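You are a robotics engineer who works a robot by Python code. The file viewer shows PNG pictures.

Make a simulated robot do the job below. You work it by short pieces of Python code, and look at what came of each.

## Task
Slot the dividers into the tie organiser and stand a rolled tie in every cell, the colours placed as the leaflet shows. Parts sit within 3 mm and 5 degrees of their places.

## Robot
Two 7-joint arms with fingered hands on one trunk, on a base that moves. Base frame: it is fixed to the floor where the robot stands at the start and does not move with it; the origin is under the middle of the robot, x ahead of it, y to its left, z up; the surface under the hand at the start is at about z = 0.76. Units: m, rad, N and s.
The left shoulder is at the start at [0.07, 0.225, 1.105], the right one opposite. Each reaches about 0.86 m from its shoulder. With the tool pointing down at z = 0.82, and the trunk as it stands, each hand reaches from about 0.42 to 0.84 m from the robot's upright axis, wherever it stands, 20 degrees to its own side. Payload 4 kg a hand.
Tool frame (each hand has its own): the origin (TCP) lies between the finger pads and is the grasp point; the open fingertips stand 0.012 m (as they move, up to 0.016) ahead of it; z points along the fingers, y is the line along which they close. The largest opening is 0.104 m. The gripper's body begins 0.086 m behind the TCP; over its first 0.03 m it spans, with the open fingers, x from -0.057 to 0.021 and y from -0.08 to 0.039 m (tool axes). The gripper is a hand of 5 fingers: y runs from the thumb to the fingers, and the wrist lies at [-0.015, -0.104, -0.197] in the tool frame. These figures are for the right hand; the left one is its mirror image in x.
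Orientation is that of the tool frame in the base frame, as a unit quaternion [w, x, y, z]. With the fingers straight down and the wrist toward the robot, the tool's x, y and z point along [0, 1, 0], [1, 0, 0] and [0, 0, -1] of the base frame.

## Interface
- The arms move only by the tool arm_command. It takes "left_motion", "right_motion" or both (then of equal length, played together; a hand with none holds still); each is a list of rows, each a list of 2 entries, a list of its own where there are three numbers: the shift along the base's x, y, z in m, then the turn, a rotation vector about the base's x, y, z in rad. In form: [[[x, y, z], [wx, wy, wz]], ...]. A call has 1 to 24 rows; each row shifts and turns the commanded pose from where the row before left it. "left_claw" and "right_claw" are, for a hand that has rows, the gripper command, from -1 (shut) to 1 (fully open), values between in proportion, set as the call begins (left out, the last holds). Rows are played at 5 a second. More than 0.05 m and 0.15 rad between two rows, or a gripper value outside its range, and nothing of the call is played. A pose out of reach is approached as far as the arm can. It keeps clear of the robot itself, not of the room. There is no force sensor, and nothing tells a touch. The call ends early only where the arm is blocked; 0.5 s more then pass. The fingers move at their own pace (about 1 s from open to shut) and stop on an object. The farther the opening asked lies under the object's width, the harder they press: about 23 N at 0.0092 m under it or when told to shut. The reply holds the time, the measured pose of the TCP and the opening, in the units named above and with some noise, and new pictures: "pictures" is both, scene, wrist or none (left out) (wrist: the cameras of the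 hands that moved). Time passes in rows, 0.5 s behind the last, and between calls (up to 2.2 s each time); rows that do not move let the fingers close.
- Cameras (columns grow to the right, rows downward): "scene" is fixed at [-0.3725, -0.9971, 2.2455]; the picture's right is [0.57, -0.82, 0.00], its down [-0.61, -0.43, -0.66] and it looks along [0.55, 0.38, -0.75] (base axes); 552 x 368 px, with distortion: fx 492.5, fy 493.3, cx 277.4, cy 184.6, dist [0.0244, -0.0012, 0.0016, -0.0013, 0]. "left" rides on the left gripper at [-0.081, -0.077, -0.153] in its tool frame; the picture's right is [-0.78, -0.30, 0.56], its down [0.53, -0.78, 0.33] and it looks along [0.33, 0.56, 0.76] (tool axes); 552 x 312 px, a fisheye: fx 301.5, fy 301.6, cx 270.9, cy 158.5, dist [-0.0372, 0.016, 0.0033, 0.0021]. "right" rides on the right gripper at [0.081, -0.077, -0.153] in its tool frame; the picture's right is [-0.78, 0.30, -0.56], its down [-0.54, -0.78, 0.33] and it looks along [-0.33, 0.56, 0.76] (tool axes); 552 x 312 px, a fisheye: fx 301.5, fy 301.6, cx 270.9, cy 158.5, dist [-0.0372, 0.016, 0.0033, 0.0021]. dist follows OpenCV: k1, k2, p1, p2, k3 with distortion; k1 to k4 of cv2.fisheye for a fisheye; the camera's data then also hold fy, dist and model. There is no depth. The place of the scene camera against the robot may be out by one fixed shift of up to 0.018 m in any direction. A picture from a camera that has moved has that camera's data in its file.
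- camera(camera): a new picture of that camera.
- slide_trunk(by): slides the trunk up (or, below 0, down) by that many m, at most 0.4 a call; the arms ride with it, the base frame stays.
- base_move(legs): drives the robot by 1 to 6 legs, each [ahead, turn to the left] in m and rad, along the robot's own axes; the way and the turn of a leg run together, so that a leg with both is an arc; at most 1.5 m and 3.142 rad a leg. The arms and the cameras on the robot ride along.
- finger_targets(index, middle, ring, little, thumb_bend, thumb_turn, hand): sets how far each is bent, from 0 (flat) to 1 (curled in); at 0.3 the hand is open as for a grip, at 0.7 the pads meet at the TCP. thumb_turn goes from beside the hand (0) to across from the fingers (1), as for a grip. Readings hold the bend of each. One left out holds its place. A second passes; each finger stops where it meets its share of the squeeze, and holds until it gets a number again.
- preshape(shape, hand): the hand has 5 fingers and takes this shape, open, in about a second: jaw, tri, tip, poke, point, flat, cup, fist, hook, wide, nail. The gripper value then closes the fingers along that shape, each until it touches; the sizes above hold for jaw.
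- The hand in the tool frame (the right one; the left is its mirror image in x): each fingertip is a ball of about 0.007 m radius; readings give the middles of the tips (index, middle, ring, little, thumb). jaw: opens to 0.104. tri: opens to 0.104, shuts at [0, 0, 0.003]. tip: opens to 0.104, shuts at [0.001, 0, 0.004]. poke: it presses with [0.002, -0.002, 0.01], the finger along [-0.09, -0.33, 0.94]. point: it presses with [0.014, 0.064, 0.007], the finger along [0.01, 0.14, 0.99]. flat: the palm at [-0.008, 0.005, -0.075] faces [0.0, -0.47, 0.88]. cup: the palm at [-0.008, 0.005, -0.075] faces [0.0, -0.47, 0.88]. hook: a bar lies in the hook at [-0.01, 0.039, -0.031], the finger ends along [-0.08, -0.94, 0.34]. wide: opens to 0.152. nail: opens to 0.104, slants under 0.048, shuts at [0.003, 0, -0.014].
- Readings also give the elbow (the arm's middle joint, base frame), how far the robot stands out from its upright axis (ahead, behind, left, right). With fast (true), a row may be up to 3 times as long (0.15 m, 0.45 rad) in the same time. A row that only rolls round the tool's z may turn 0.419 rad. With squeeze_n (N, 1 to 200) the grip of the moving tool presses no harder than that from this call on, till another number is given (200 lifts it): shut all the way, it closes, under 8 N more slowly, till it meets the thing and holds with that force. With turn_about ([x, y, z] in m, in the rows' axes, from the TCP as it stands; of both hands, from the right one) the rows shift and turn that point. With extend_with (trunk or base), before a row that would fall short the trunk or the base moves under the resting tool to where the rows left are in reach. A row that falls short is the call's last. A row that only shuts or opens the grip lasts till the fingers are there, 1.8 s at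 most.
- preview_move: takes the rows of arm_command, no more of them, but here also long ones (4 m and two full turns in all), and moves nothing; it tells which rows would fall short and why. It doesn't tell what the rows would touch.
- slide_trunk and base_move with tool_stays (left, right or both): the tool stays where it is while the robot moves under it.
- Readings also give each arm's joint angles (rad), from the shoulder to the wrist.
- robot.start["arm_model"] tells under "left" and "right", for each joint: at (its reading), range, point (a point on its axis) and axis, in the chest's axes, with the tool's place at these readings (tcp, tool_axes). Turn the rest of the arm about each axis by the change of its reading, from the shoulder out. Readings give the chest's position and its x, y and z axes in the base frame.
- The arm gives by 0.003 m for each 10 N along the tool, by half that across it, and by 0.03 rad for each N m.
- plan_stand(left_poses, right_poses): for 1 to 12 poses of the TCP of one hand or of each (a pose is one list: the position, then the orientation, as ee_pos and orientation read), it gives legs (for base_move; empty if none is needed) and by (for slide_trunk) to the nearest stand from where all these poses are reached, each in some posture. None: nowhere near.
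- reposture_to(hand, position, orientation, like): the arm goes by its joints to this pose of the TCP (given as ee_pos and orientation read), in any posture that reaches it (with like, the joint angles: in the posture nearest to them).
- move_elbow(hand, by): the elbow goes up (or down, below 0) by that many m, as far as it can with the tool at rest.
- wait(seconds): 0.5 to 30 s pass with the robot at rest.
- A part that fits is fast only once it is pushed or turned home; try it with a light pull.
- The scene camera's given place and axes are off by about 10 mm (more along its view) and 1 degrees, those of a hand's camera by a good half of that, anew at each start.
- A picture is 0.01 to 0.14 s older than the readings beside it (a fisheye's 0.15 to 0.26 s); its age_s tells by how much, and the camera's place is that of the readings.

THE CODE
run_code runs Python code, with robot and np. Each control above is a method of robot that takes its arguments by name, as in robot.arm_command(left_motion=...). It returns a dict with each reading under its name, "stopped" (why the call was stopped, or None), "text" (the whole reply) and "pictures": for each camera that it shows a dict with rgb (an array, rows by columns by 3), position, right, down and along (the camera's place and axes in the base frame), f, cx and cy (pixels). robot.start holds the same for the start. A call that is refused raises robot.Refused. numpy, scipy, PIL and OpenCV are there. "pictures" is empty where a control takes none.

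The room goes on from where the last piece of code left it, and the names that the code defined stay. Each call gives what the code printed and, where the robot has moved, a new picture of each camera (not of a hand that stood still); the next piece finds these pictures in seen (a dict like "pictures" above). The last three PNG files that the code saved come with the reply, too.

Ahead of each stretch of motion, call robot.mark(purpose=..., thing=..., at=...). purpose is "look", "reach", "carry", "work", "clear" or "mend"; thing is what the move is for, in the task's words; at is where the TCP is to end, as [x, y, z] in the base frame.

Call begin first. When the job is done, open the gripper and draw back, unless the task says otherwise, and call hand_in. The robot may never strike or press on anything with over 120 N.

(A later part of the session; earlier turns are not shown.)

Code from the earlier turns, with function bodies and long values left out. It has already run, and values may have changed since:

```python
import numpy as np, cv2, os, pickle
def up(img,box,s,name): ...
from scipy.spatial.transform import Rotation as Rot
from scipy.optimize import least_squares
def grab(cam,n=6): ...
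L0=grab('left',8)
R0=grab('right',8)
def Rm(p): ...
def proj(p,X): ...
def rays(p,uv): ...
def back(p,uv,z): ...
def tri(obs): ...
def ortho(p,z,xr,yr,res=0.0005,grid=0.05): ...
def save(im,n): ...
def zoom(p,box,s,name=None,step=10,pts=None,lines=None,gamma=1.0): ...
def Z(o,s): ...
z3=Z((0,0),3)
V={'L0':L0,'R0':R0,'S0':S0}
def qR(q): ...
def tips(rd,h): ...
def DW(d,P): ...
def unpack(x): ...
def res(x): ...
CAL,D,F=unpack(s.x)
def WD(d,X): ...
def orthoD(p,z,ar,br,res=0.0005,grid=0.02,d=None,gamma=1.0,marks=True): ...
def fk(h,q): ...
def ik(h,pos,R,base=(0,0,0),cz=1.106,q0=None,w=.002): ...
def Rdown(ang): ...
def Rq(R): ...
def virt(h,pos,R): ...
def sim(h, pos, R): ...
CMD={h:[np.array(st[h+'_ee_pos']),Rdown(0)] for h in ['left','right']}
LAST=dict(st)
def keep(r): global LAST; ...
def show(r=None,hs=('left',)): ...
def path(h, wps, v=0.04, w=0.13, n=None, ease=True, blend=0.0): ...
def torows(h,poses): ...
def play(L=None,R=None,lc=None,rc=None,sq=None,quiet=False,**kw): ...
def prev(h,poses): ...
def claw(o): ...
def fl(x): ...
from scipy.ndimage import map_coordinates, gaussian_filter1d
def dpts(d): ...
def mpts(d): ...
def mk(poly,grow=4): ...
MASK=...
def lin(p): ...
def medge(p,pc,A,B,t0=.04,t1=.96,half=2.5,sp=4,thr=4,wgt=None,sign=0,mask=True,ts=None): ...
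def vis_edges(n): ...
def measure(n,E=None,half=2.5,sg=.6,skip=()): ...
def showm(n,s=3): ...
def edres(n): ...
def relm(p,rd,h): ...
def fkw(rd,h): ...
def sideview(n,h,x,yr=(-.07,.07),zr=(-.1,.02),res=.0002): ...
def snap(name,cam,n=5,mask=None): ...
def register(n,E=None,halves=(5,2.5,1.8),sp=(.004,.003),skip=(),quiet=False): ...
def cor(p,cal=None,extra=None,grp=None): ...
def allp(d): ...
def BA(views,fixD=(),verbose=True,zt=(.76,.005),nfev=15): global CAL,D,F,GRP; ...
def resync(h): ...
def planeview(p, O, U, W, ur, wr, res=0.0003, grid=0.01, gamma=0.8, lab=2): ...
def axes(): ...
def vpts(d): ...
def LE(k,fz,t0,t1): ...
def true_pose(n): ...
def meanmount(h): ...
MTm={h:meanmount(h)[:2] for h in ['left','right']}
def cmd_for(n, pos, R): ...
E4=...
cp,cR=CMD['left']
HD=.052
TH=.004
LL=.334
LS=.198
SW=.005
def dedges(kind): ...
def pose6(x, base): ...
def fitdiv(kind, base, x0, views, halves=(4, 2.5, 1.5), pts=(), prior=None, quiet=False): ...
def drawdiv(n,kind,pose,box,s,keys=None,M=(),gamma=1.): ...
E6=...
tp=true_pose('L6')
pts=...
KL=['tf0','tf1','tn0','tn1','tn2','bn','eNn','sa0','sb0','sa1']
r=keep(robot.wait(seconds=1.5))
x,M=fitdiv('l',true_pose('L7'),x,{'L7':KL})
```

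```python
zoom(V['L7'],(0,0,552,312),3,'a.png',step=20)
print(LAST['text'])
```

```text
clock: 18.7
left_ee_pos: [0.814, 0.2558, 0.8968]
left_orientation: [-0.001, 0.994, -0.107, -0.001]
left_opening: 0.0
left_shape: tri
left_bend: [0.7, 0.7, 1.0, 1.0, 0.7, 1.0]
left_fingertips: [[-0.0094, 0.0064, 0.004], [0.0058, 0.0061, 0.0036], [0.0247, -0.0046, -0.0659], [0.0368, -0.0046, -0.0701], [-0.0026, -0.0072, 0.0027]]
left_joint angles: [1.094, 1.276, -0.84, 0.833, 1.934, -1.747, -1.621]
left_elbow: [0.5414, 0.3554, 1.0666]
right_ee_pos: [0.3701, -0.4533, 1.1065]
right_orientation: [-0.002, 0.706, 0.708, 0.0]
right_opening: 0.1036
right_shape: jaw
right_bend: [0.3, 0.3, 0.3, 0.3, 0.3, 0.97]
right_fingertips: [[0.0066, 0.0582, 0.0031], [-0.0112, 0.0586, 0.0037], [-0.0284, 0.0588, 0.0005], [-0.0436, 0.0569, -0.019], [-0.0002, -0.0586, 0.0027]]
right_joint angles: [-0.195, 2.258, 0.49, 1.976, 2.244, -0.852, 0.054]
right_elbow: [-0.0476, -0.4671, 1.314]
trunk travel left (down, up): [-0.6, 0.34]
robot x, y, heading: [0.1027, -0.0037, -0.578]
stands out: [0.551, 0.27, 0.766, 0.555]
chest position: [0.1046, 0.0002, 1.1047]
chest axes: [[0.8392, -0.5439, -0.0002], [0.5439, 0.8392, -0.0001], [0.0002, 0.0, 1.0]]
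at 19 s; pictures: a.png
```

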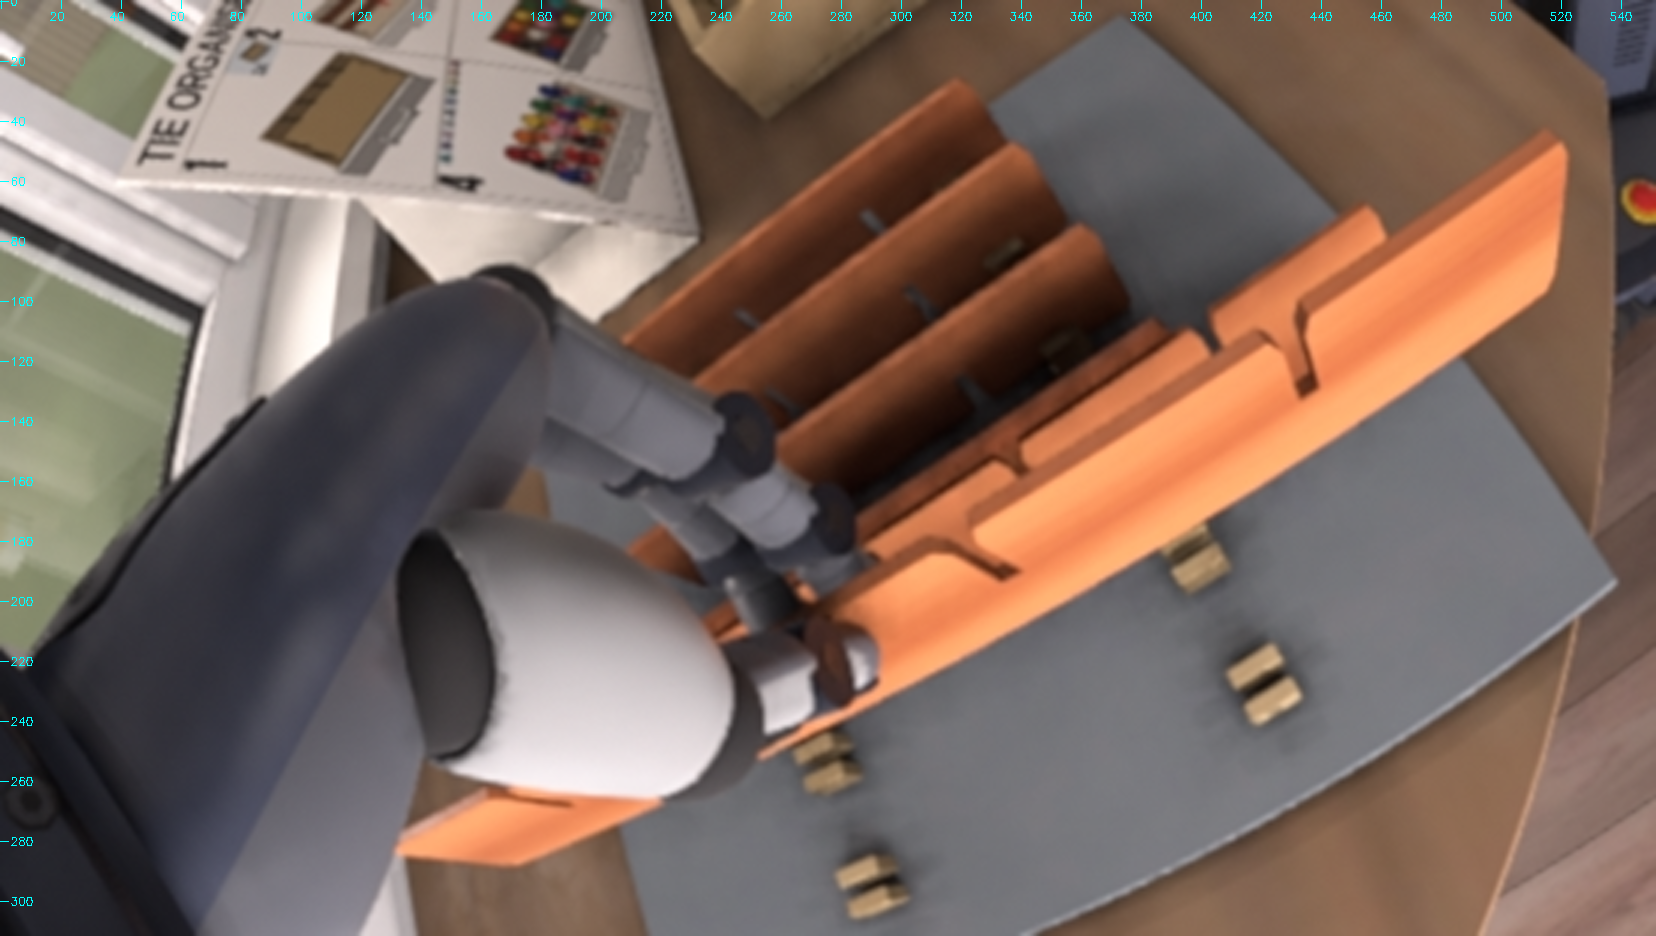

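```python
def toolview(n):
    # the same picture with the camera placed in the tool frame
    p=dict(V[n]);h=p['cam'];p['position']=MTm[h][1];p['right'],p['down'],p['along']=MTm[h][0].T;p.pop('ex',None);p.pop('grp',None);V[n+'t']=p;p['tool']=True;return n+'t'
I0=(np.zeros(3),np.eye(3))
def coarse(kind,n,x0,keys,yaws=np.radians(np.arange(-16,16.1,.5)),pits=np.radians(np.arange(-4,4.1,1)),dus=(-.004,-.002,0,.002,.004)):
    E=dedges(kind);pc=cor(V[n]);I=V[n]['rgb'].astype(np.float32)
    G=np.sqrt((cv2.Sobel(I,cv2.CV_32F,1,0)**2+cv2.Sobel(I,cv2.CV_32F,0,1)**2).sum(2));G=cv2.GaussianBlur(np.minimum(G,250),(0,0),1.0);G[V[n]['mask'][:312]]=0
    X=np.vstack([np.linspace(*E[k],30 if k[0] in 'bt' else 12) for k in keys]);best=(-1,None)
    for y in yaws:
      for pt in pits:
        for du in dus:
          for dw in (-.001,0,.001):
            x=np.array(x0,float);x[2]=y;x[1]=pt;x[3]+=du;x[4]+=dw;o,R=pose6(x,I0);uv=proj(pc,o+X@R.T)
            sc=map_coordinates(G,[uv[:,1],uv[:,0]],order=1).sum()
            if sc>best[0]: best=(sc,x)
    return best[1]
KL=['tf0','tf1','tn0','tn1','tn2','bn','eNn','eFn','sa0','sb0','sa1']
def inhand(n,kind,x0,keys=None,search=True,quiet=False):
    t=toolview(n);keys=keys or KL
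    x=coarse(kind,t,x0,keys) if search else np.array(x0)
    pr=lambda x:(x-np.r_[0,0,0,x0[3],0,x0[5]])/[.1,.1,.5,.01,.001,.002]
    return fitdiv(kind,I0,x,{t:keys},halves=(3,2,1.3),prior=pr,quiet=quiet)
x0=np.array([.02,0,0,0,0,-.0055])
x,M=inhand('L7','l',x0)
for i in range(3):
    r=keep(robot.wait(seconds=.7));print(r['left_fingertips'])
    snap('Lw','left',mask='Lg');x,M=inhand('Lw','l',x0)
save(drawdiv('Lwt','l',pose6(x,I0),(110,30,552,312),3.6,KL+['tf2','tf4','eFn','sb1'],M),'a.png')
```

```text
fit deg [ 1.68 -2.45  2.9 ] mm [-2.8  0.2 -7.1] sd [0.15 0.12 0.04 0.1  0.11 0.26]
[('L7t', 'tf0', 32, 0.6), ('L7t', 'tf1', 34, 0.11), ('L7t', 'tn0', 32, -0.2), ('L7t', 'tn1', 36, -0.19), ('L7t', 'tn2', 3, -0.09), ('L7t', 'bn', 94, -0.1), ('L7t', 'eNn', 13, 0.18), ('L7t', 'eFn', 8, 0.0), ('L7t', 'sa0', 4, -0.42), ('L7t', 'sb0', 4, 0.19), ('L7t', 'sa1', 4, -0.05)]
[[-0.0094, 0.0064, 0.004], [0.0058, 0.0061, 0.0036], [0.0247, -0.0046, -0.0659], [0.0368, -0.0046, -0.0701], [-0.0024, -0.0068, 0.0035]]
fit deg [ 1.47 -1.11  0.23] mm [-2.   0.5 -7.1] sd [0.15 0.12 0.04 0.1  0.12 0.26]
[('Lwt', 'tf0', 29, 0.5), ('Lwt', 'tf1', 32, 0.18), ('Lwt', 'tn0', 31, -0.21), ('Lwt', 'tn1', 36, -0.17), ('Lwt', 'tn2', 2, -0.07), ('Lwt', 'bn', 100, -0.1), ('Lwt', 'eNn', 13, 0.2), ('Lwt', 'eFn', 8, -0.08), ('Lwt', 'sa0', 4, -0.4), ('Lwt', 'sb0', 4, 0.2), ('Lwt', 'sa1', 4, 0.01)]
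[[-0.0094, 0.0064, 0.004], [0.0058, 0.0061, 0.0036], [0.0247, -0.0046, -0.0659], [0.0368, -0.0046, -0.0701], [-0.0024, -0.0068, 0.0035]]
fit deg [ 1.51 -1.1   0.22] mm [-2.   0.5 -7. ] sd [0.15 0.12 0.04 0.1  0.12 0.26]
[('Lwt', 'tf0', 29, 0.5), ('Lwt', 'tf1', 32, 0.15), ('Lwt', 'tn0', 31, -0.2), ('Lwt', 'tn1', 36, -0.2), ('Lwt', 'tn2', 2, -0.1), ('Lwt', 'bn', 100, -0.1), ('Lwt', 'eNn', 13, 0.23), ('Lwt', 'eFn', 8, -0.04), ('Lwt', 'sa0', 4, -0.42), ('Lwt', 'sb0', 4, 0.18), ('Lwt', 'sa1', 4, 0.05)]
[[-0.0094, 0.0064, 0.004], [0.0058, 0.0061, 0.0036], [0.0247, -0.0046, -0.0659], [0.0368, -0.0046, -0.0701], [-0.0024, -0.0068, 0.0035]]
fit deg [ 1.52 -1.09  0.82] mm [-1.8  0.5 -7.1] sd [0.15 0.12 0.04 0.11 0.12 0.26]
[('Lwt', 'tf0', 30, 0.55), ('Lwt', 'tf1', 33, 0.1), ('Lwt', 'tn0', 31, -0.2), ('Lwt', 'tn1', 36, -0.1), ('Lwt', 'tn2', 2, -0.1), ('Lwt', 'bn', 96, -0.1), ('Lwt', 'eNn', 13, 0.19), ('Lwt', 'eFn', 8, -0.05), ('Lwt', 'sa0', 4, -0.45), ('Lwt', 'sb0', 4, 0.15), ('Lwt', 'sa1', 4, 0.11)]
at 21 s; pictures: scene, a.png
```

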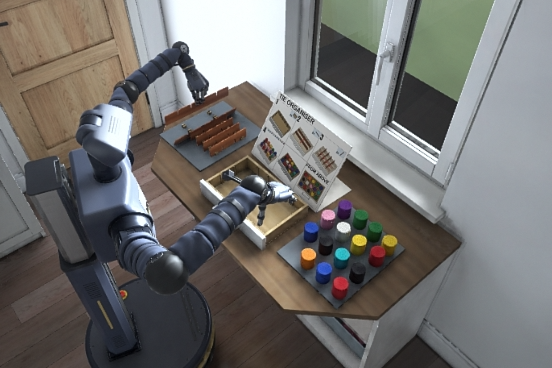

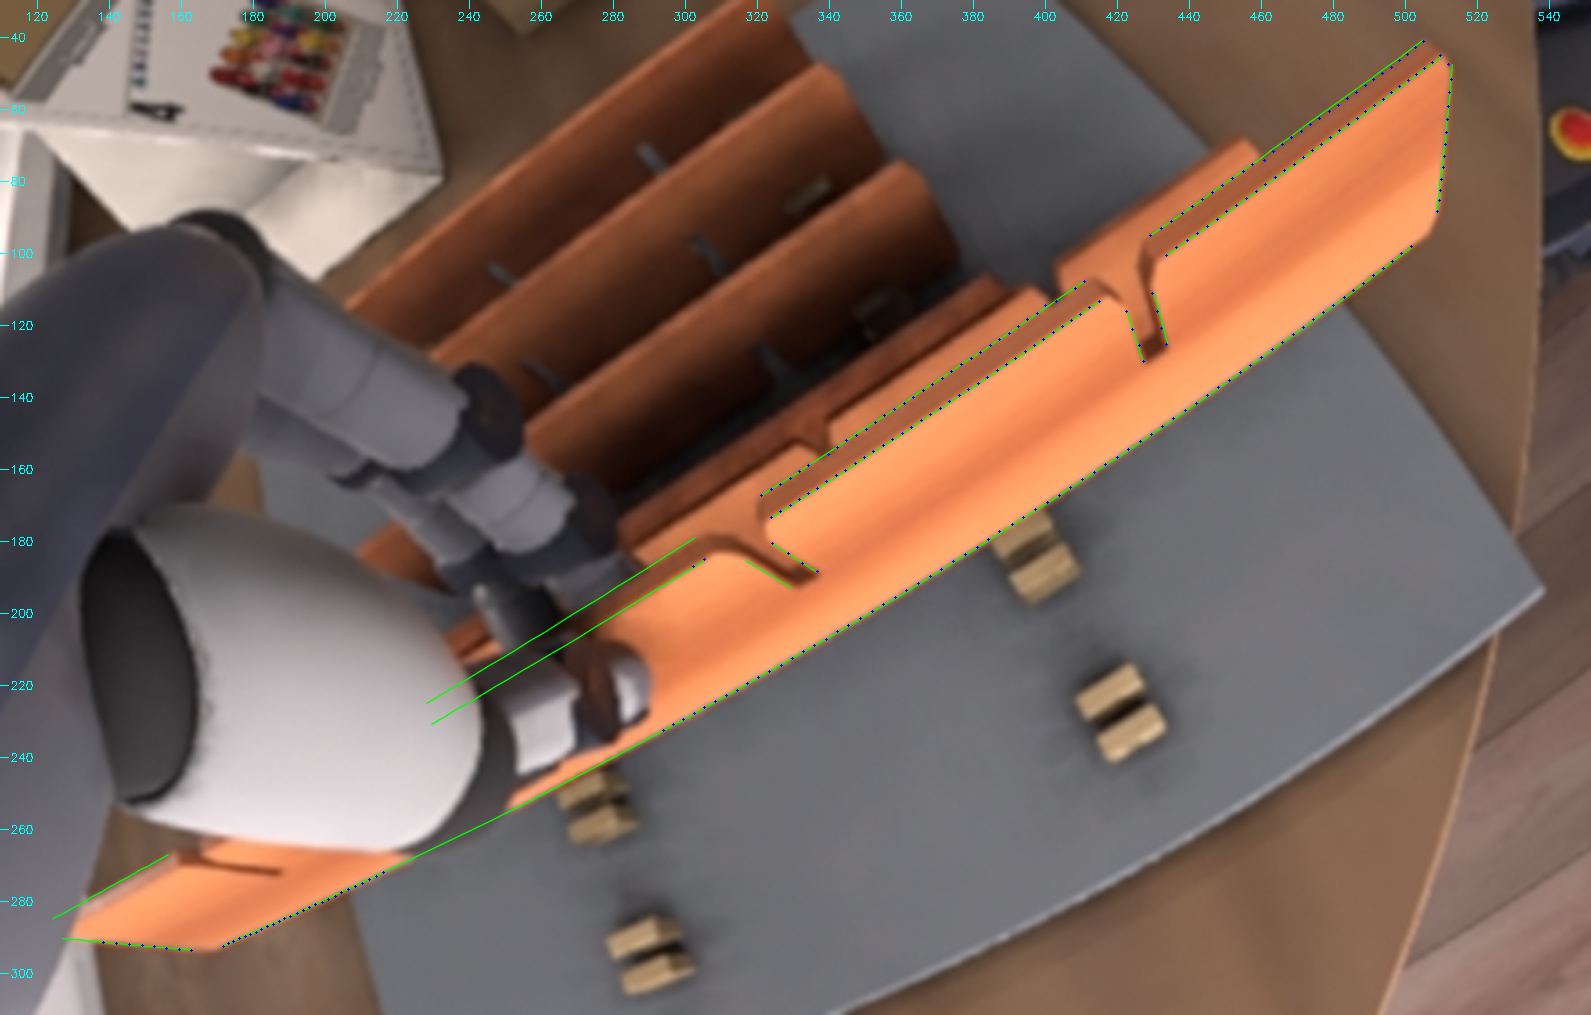

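```python
xin=x.copy();xin[2]=np.radians(.5)
MT={h:MTm[h] for h in MTm}
def virt(h,pos,R):
    p=dict(L0 if h=='left' else R0);p.pop('ex',None);p.pop('grp',None);M=R@MT[h][0];p['right'],p['down'],p['along']=M.T;p['position']=np.array(pos)+R@MT[h][1];return cor(p)
base=(.1046,.0002,-.576);yw=D['yaw']
def obs_pose(cam,uv,look,hd):
    cam=DW(D,cam)[0];look=DW(D,look)[0];R0_=Rdown(yw+hd)
    p=virt('right',[0,0,0],R0_);d0=rays(p,uv)[0];d1=(look-cam)/np.linalg.norm(look-cam)
    ax=np.cross(d0,d1);R=Rot.from_rotvec(ax/np.linalg.norm(ax)*np.arcsin(np.linalg.norm(ax))).as_matrix()@R0_
    return cam-R@MT['right'][1],R,np.degrees(np.arcsin(np.linalg.norm(ax)))
def wire(p):
    im=np.full((312,552,3),200,np.uint8);im[MASK['Ro'][:312]]=90
    def ln(a,b,c): cv2.polylines(im,[proj(p,DW(D,np.linspace(a,b,20))).round().astype(int)],False,c,1)
    c=[(.1,.168),(.1,-.168),(-.1,-.168),(-.1,.168)]
    for i in range(4): ln([*c[i],.825],[*c[(i+1)%4],.825],(0,120,0))
    for z in (.83,.882):
        for a in (.034,-.034): ln([a,-.167,z],[a,.167,z],(255,0,0))
        for b in (.102,-.102): ln([-.1,b,z],[.1,b,z],(0,0,255))
    return im
ims=[];OP=[]
for cam,uv,hd in [((-.2,-.25,1.1),(165,150),.3),((-.2,-.25,1.1),(165,150),.7),((-.16,-.29,1.08),(165,150),.8),((-.16,-.29,1.08),(165,150),1.1)]:
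    pos,R,tl_=obs_pose(cam,uv,(0,-.04,.84),hd);q,e,mg=ik('right',pos,R,base,q0=LAST['right_joint angles']);OP.append((pos,R))
    print(WD(D,pos),round(tl_),q.round(2),round(e,4),round(mg,2),'tips',WD(D,pos+np.array(LAST['right_fingertips'])[[0,4]]@R.T).round(3).tolist(),'wrist',WD(D,pos+R@[-.015,-.104,-.197]))
    ims.append(wire(virt('right',pos,R)))
save(np.vstack([np.hstack(ims[:2]),np.hstack(ims[2:])]),'a.png')
```

```text
[[-0.0733 -0.2182  0.9633]] 29 [-1.1   2.11  0.93  1.83  2.63 -0.46 -0.66] 0.0001 0.06 tips [[-0.026, -0.188, 0.982], [-0.123, -0.241, 0.942]] wrist [[-0.1812 -0.3581  1.0997]]
[[-0.0583 -0.2102  0.9813]] 23 [-1.11  2.17  1.    1.77  2.67 -0.54 -0.96] 0.0 0.04 tips [[-0.023, -0.168, 1.001], [-0.097, -0.246, 0.957]] wrist [[-0.1601 -0.3497  1.1227]]
[[-0.0275 -0.2215  0.9637]] 27 [-1.15  2.3   0.98  1.56  2.86 -0.71 -1.18] 0.0206 0.0 tips [[0.002, -0.176, 0.986], [-0.061, -0.261, 0.937]] wrist [[-0.1058 -0.3843  1.095 ]]
[[-0.0214 -0.212   0.9777]] 25 [-1.15  2.33  1.01  1.54  2.86 -0.76 -1.38] 0.0178 0.0 tips [[-0.003, -0.161, 0.999], [-0.044, -0.259, 0.951]] wrist [[-0.0962 -0.3728  1.1133]]
at 21 s; pictures: a.png
```

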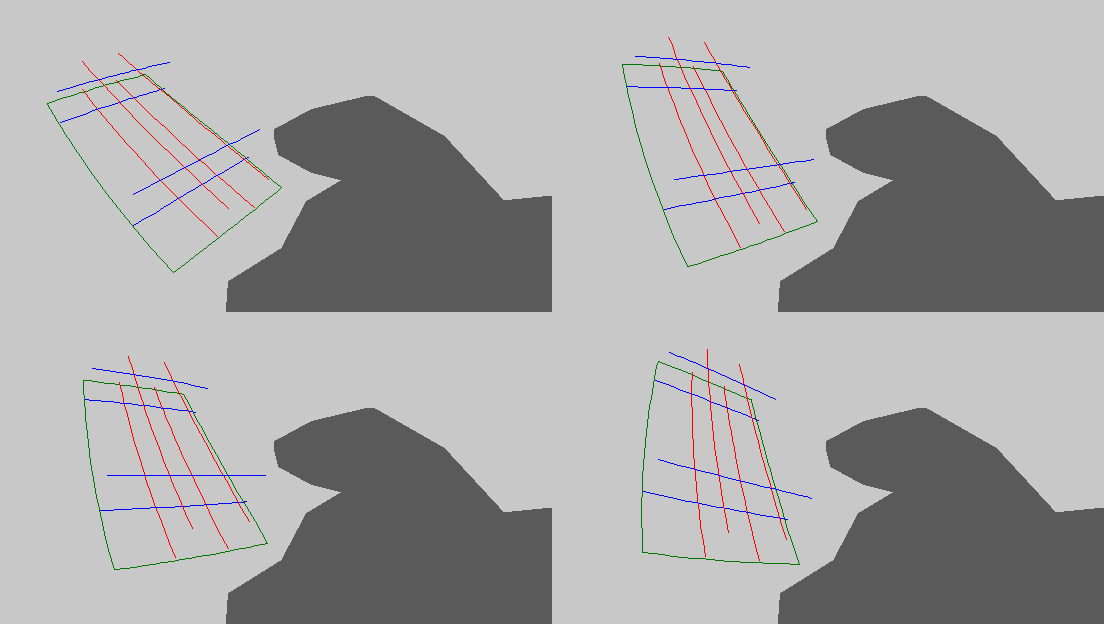

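```python
def smooth(h,wps,v=.042,w=.125,n=None,blend=0.,minn=2,flat=0.0,start=None):
    # cosine-eased run through the waypoints
    s0=start or CMD[h]
    P=[s0[0]]+[np.array(p,float) for p,R in wps];Rs=[s0[1]]+[R for p,R in wps]
    cost=[max(np.linalg.norm(P[i+1]-P[i])/v,Rot.from_matrix(Rs[i+1]@Rs[i].T).magnitude()/w,1e-6) for i in range(len(wps))]
    S=np.r_[0,np.cumsum(cost)]
    def prof(n):
        u=(np.arange(n)+.5)/n;wt=np.minimum(np.sin(np.pi*u),1-flat);return wt/wt.sum()
    if n is None:
        n=minn
        while prof(n).max()*S[-1]>1: n+=1
    ss=np.cumsum(prof(n))*S[-1]
    def at(s):
        s=np.clip(s,0,S[-1]);i=min(np.searchsorted(S,s,side='right')-1,len(wps)-1);u=(s-S[i])/cost[i]
        return P[i]+u*(P[i+1]-P[i]),Rot.from_rotvec(u*Rot.from_matrix(Rs[i+1]@Rs[i].T).as_rotvec()).as_matrix()@Rs[i]
    out=[]
    for s in ss:
        p,R=at(s);b=min(blend,s,S[-1]-s)
        if b>1e-9:
            Q=[at(s+e) for e in np.linspace(-b,b,9)];p=np.mean([q[0] for q in Q],0);R=Rot.from_matrix(np.array([q[1] for q in Q])).mean().as_matrix()
        out.append((p,R))
    return out
def tool_for(divpos,divR,xin):
    Ri=Rot.from_rotvec(xin[:3]).as_matrix();R=divR@Ri.T;return np.array(divpos)-R@xin[3:],R
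gp,gR=tool_for(DW(D,[.034,0,.836+HD])[0],Rdown(D['yaw']),xin)
via=DW(D,[.034,.06,0])[0];via[2]=CMD['left'][0][2]+.004
Rv=Rot.from_rotvec([0,0,-.15]).as_matrix()@gR
pp=smooth('left',[(via,Rv),(gp,gR)],blend=1.);print(len(pp),prev('left',pp))
# lowest points and reach of the divider's ends on the way
for p,R in pp[::3]+pp[-1:]:
    o,Rd=pose6(xin,(p,R));print(WD(D,[o+Rd@[u,0,HD] for u in (-LL/2,LL/2)]).round(3).tolist())
```

```text
21 every row is in reach
left fingertips at the last pose, as now bent (base frame): [[0.627, -0.236, 0.877], [0.63, -0.222, 0.878], [0.621, -0.201, 0.947], [0.624, -0.19, 0.951], [0.616, -0.227, 0.878]]
[[-0.055, 0.508, 0.856], [0.279, 0.512, 0.851]]
[[-0.061, 0.445, 0.856], [0.27, 0.491, 0.852]]
[[-0.064, 0.319, 0.856], [0.244, 0.449, 0.854]]
[[-0.052, 0.162, 0.856], [0.194, 0.388, 0.855]]
[[-0.025, 0.013, 0.857], [0.128, 0.31, 0.857]]
[[0.006, -0.097, 0.855], [0.067, 0.232, 0.855]]
[[0.029, -0.156, 0.84], [0.039, 0.178, 0.84]]
[[0.034, -0.167, 0.836], [0.034, 0.167, 0.836]]
at 21 s; pictures: scene
```

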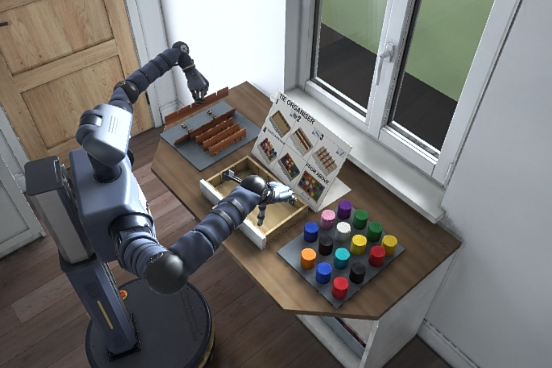

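```python
robot.mark(purpose='carry',thing='long divider',at=fl(gp))
r=play(L=pp);print(r['left_fingertips'])
r=keep(robot.wait(seconds=1.0))
snap('L8','left',mask='Lg');snap('R2','right',mask='Ro')
x,M=inhand('L8','l',xin)
zoom(V['L8'],(0,0,552,312),3,'a.png',step=20);zoom(V['R2'],(0,0,280,210),5,'b.png',step=20)
```

```text
left D [0.0337 0.0019 0.8811] err mm [-0.  -0.   0.1] rot mrad [-3.  2. -2.] open 0.0 q [ 1.16  0.44 -1.17  1.86  0.56 -1.87  1.44] stopped None t 25.5
[[-0.0093, 0.0063, 0.0041], [0.0108, 0.0072, 0.0039], [0.0247, -0.0046, -0.0659], [0.0368, -0.0046, -0.0701], [0.0013, -0.0063, 0.003]]
fit deg [ 3.67 -0.81  7.74] mm [ 1.9  1.3 -7.6] sd [0.16 0.13 0.05 0.15 0.17 0.41]
[('L8t', 'tf0', 33, -0.0), ('L8t', 'tf1', 36, -0.12), ('L8t', 'tn0', 33, 0.02), ('L8t', 'tn1', 36, 0.1), ('L8t', 'bn', 81, -0.01), ('L8t', 'eNn', 10, -0.02), ('L8t', 'eFn', 5, 0.14), ('L8t', 'sa0', 3, -1.04), ('L8t', 'sb0', 4, 0.15)]
at 26 s; pictures: scene, left, a.png, b.png
```

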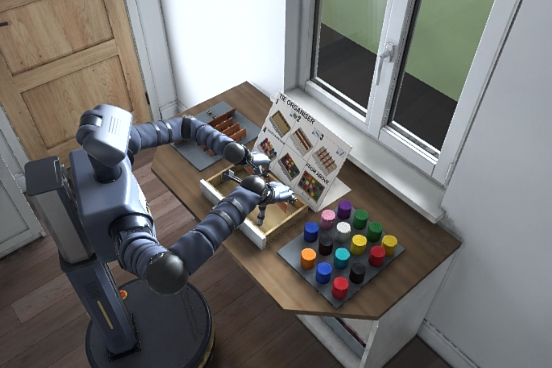

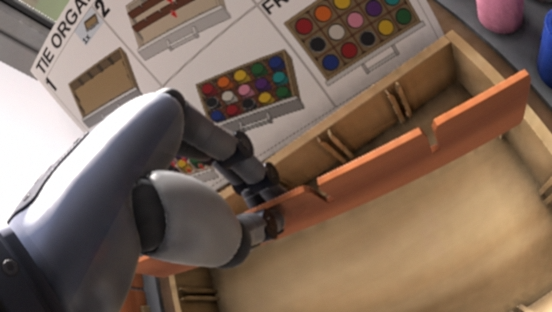

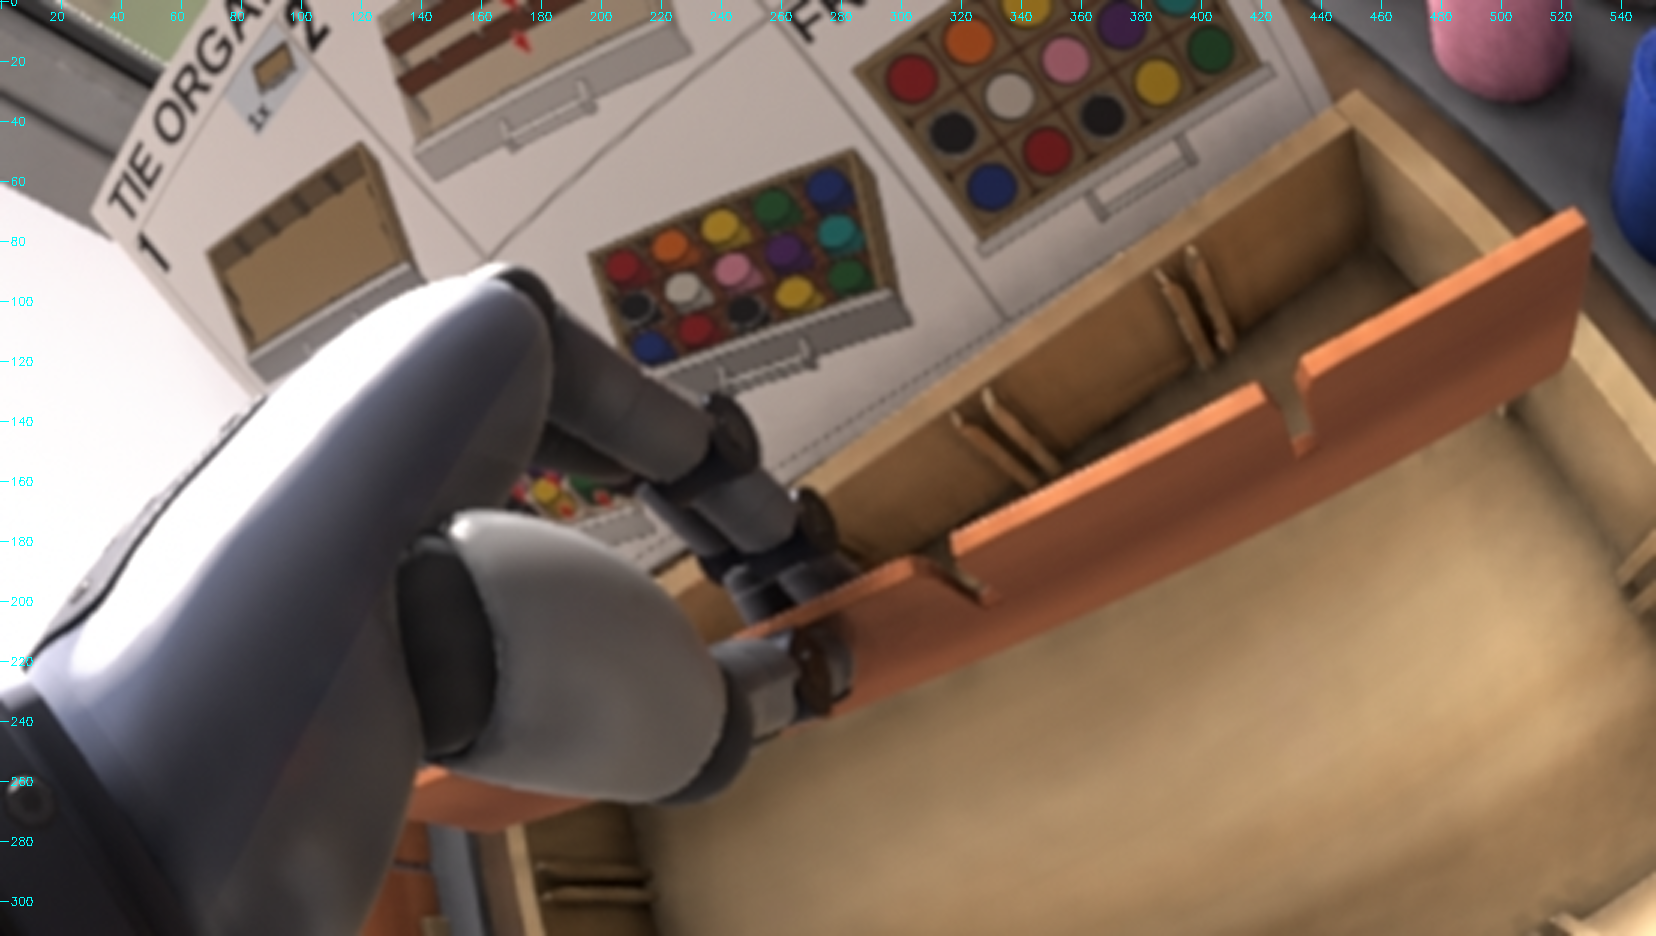

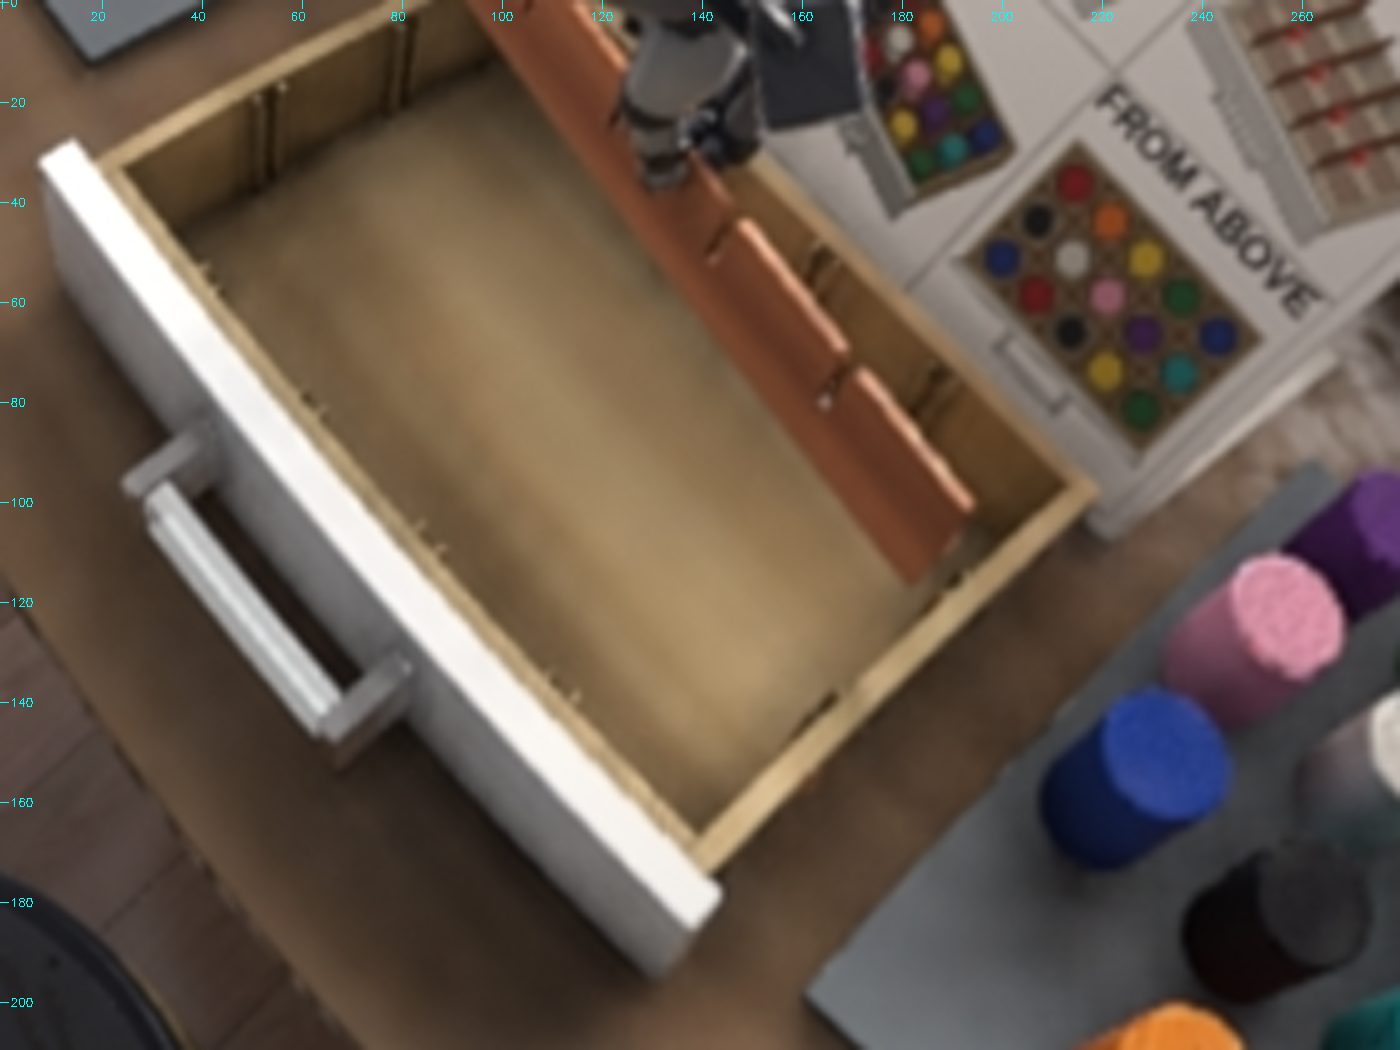

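```python
def track(k,dt=.5,x0=None,kind='l',keys=None):
    global x
    for i in range(k):
        r=keep(robot.wait(seconds=dt))
        snap('Lw','left',n=2,mask='Lg');x,M=inhand('Lw',kind,xin if x0 is None else x0,keys=keys,quiet=True)
        print(r['clock'],np.degrees(x[:3]).round(2),(x[3:]*1000).round(1),sum(len(m[3]) for m in M),np.array(r['left_fingertips'])[[0,1,4]].tolist())
track(6)
```

```text
27.0 [ 3.8  -0.52  7.17] [ 2.2  1.3 -7.7] 240 [[-0.0083, 0.0064, 0.004], [0.0068, 0.0073, 0.0036], [0.0019, -0.0056, 0.0028]]
27.5 [ 3.72 -0.29  6.72] [ 2.2  1.4 -7.2] 242 [[-0.0088, 0.0051, 0.004], [0.0078, 0.0083, 0.0031], [0.0019, -0.0056, 0.0028]]
28.0 [3.47 1.58 3.64] [ 2.4  0.9 -8. ] 246 [[-0.0086, 0.0058, 0.0046], [0.0117, 0.0073, 0.0028], [0.0033, -0.0069, 0.0032]]
28.5 [3.64 3.22 2.06] [-1.   1.7 -6. ] 237 [[-0.0099, 0.0061, 0.0038], [0.0103, 0.0079, 0.0037], [0.0021, -0.0062, 0.0027]]
29.0 [ 2.65 -0.22  6.82] [ 2.3  0.9 -7.6] 237 [[-0.0099, 0.0061, 0.0038], [0.0096, 0.0084, 0.0032], [0.0021, -0.0062, 0.0027]]
29.5 [ 2.05 -0.53  6.34] [ 3.1  0.7 -8.4] 239 [[-0.0099, 0.0061, 0.0038], [0.0063, 0.0066, 0.0031], [0.0004, -0.0062, 0.0034]]
at 30 s; pictures: scene
```

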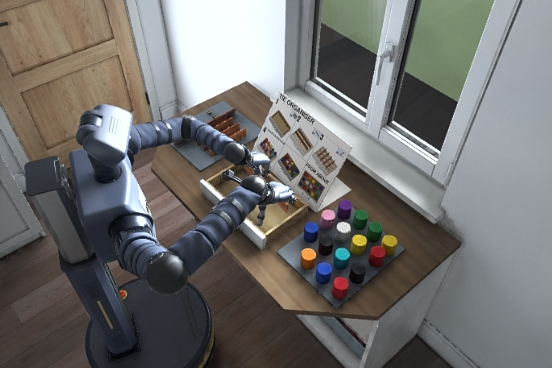

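```python
robot.mark(purpose='carry',thing='long divider',at=fl(CMD['left'][0]))
r=play(L=[tuple(CMD['left'])],sq=8);print(r['left_fingertips'],r['left_bend'])
track(5)
```

```text
left D [0.0336 0.0021 0.8812] err mm [-0.   0.2  0.2] rot mrad [-6.  2. -5.] open 0.0 q [ 1.16  0.44 -1.17  1.86  0.56 -1.87  1.44] stopped None t 30.2
[[-0.0095, 0.0078, 0.0043], [0.0088, 0.0075, 0.0032], [0.0247, -0.0046, -0.0659], [0.0368, -0.0046, -0.0701], [-0.0003, -0.0072, 0.0026]] [0.69, 0.7, 1.0, 1.0, 0.7, 1.0]
30.7 [ 0.06  1.98 -2.78] [ 3.7 -0.6 -8.1] 249 [[-0.0083, 0.0069, 0.005], [0.0088, 0.0075, 0.0032], [-0.0003, -0.0072, 0.0026]]
31.2 [ 1.51  2.96 -2.93] [-2.4  1.1 -5.4] 250 [[-0.0098, 0.008, 0.0043], [0.0088, 0.0075, 0.0032], [0.0003, -0.0083, 0.0034]]
31.7 [ 0.75  1.19 -1.82] [ 3.6 -0.7 -8. ] 255 [[-0.0098, 0.008, 0.0043], [0.0088, 0.0075, 0.0032], [0.0003, -0.0083, 0.0034]]
32.2 [ 0.76  1.35 -1.89] [ 3.5 -0.9 -8.3] 255 [[-0.0098, 0.008, 0.0043], [0.0088, 0.0075, 0.0032], [0.0003, -0.0083, 0.0034]]
32.7 [ 0.54  2.32 -2.36] [  2.8  -2.1 -10.9] 255 [[-0.0098, 0.008, 0.0043], [0.0088, 0.0075, 0.0032], [0.0003, -0.0083, 0.0034]]
at 33 s; pictures: scene
```

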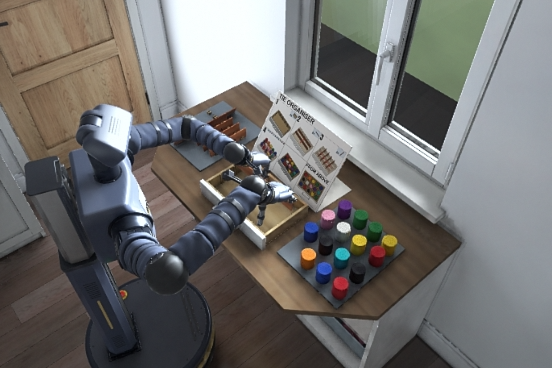

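```python
A_=snap('La','left',mask='Lg');r=keep(robot.wait(seconds=.6));B_=snap('L9','left',mask='Lg')
d=np.clip(128+3*(A_['rgb'].astype(int)-B_['rgb']),0,255).astype(np.uint8);save(cv2.resize(d,None,fx=2,fy=2),'b.png')
t=toolview('L9')
x,M=inhand('L9','l',np.array([.015,.02,-.03,.003,0,-.007]))
save(drawdiv('L9t','l',pose6(x,I0),(110,20,552,312),3.6,KL+['tf2','tf4','eFn','sb1'],M),'a.png')
```

```text
fit deg [ 0.75 -0.18 -0.04] mm [ 3.9 -0.7 -8. ] sd [0.16 0.13 0.04 0.13 0.14 0.31]
[('L9t', 'tf0', 31, 0.1), ('L9t', 'tf1', 34, -0.1), ('L9t', 'tn0', 31, 0.1), ('L9t', 'tn1', 35, -0.01), ('L9t', 'bn', 95, -0.09), ('L9t', 'eNn', 12, 0.06), ('L9t', 'eFn', 7, 0.1), ('L9t', 'sa0', 4, 0.19), ('L9t', 'sa1', 3, -0.03)]
at 33 s; pictures: scene, b.png, a.png
```

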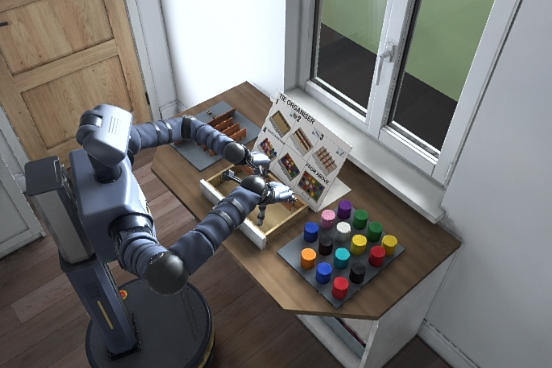

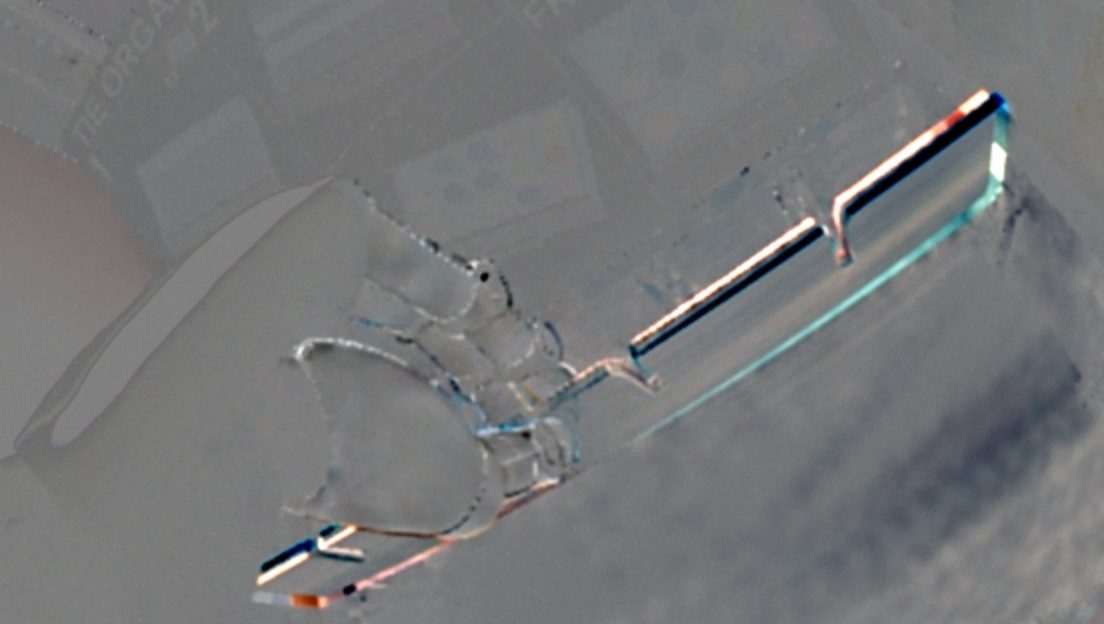

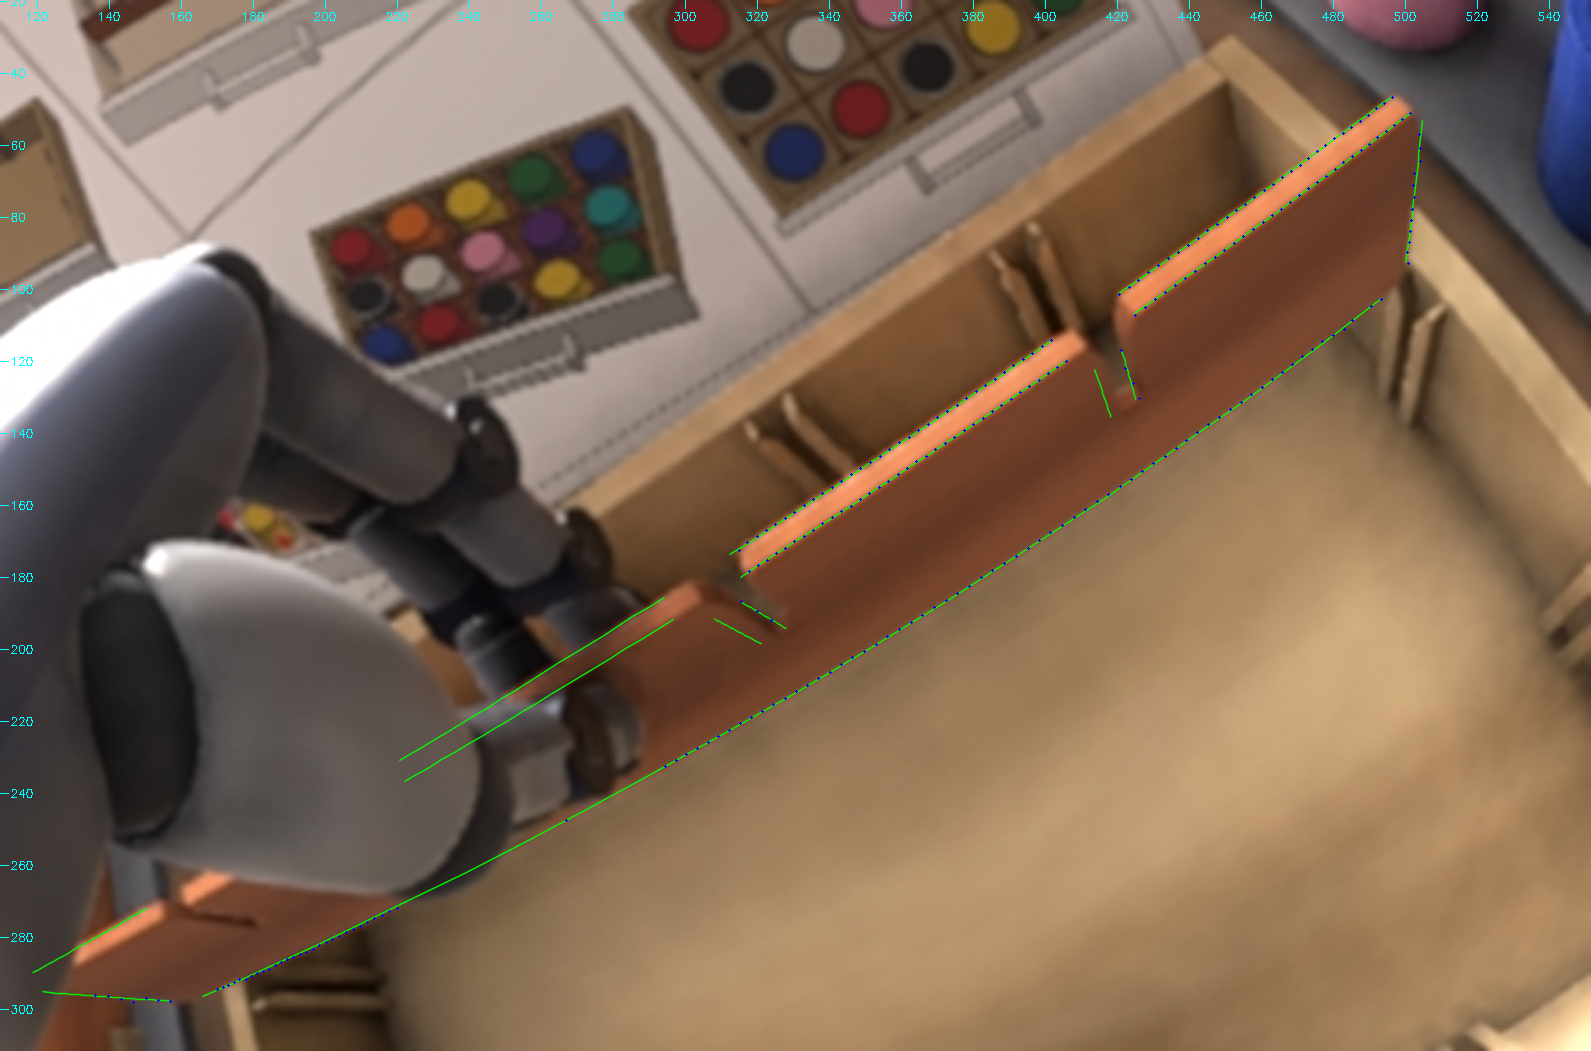

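```python
def outline(kind):
    t=TH/2
    if kind=='l':
        L=LL/2;P=[(-L,0)]
        for s in [-.102,-.034,.034,.102]: P+=[(s-.0045,0),(s-SW/2,.005),(s-SW/2,.0265),(s+SW/2,.0265),(s+SW/2,.005),(s+.0045,0)]
        P+=[(L,0),(L,HD-.004),(L-.002,HD),(-L+.002,HD),(-L,HD-.004)]
    else:
        L=LS/2;P=[(-L,0),(L,0),(L,HD-.004),(L-.002,HD)]
        for s in [.034,-.034]: P+=[(s+.0045,HD),(s+SW/2,HD-.005),(s+SW/2,.0255),(s-SW/2,.0255),(s-SW/2,HD-.005),(s-.0045,HD)]
        P+=[(-L+.002,HD),(-L,HD-.004)]
    Q=[]
    for a,b in zip(P,P[1:]+P[:1]):
        n=max(1,int(np.hypot(b[0]-a[0],b[1]-a[1])/.012));Q+=list(np.linspace(a,b,n,endpoint=False))
    return np.array(Q)
def silh(pc,kind,pose,ss=3):
    o,R=pose;Q=outline(kind);im=np.zeros((312*ss,552*ss),np.uint8)
    for w in np.linspace(-TH/2,TH/2,4):
        uv=proj(pc,o+np.c_[Q[:,0],np.full(len(Q),w),Q[:,1]]@R.T);cv2.fillPoly(im,[np.round(((uv+.5)*ss-.5)*16).astype(np.int32)],255,cv2.LINE_8,4)
    return cv2.resize(im,(552,312),interpolation=cv2.INTER_AREA)/255.
def redness(p):
    I=cv2.GaussianBlur(p['rgb'].astype(np.float32),(0,0),.5)+4
    return np.log(I[...,0]/I[...,1])-.55*np.log(I[...,1]/I[...,2])
q=redness(V['L9']);save(cv2.resize(np.clip((q+.1)*400,0,255).astype(np.uint8),None,fx=3,fy=3),'a.png')
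pts=[('L9t',(-LL/2,TH/2,0),Z((110,20),3.6)(1398,93)),('L9t',(-.102,-TH/2,.0265),Z((110,20),3.6)(1130,409)),('L9t',(-.034,-TH/2,.0265),Z((110,20),3.6)(780,637)),('L9t',(.102,-TH/2,.0265),Z((110,20),3.6)(256,923)),('L9t',(LL/2,-TH/2,0),Z((110,20),3.6)(76,966))]
x,M=fitdiv('l',I0,x,{'L9t':['tf0','tf1','tn0','tn1','bn','eNn']},halves=(2,1.5),pts=pts*3)
pc=cor(V['L9t']);o,R=pose6(x,I0);print([(proj(pc,o+R@np.array(X))[0]-uv).round(1) for _,X,uv in pts])
save(drawdiv('L9t','l',pose6(x,I0),(110,20,552,312),3.6,KL+['tf2','tf4','tn4','eFn','sb1','sa3','sb3'],M),'b.png')
```

```text
fit deg [ 0.99 -0.53  0.16] mm [ 3.9  0.2 -6.2] sd [0.17 0.27 0.12 0.39 0.26 0.54]
[('L9t', 'tf0', 30, 0.09), ('L9t', 'tf1', 34, -0.19), ('L9t', 'tn0', 31, 0.09), ('L9t', 'tn1', 34, 0.01), ('L9t', 'bn', 97, -0.09), ('L9t', 'eNn', 13, 0.09)]
[array([ 1.4, -1.4]), array([-1.3,  1.5]), array([ 0.6, -0.1]), array([ 2.7, -0.1]), array([-10.7,   5.3])]
at 33 s; pictures: a.png, b.png
```

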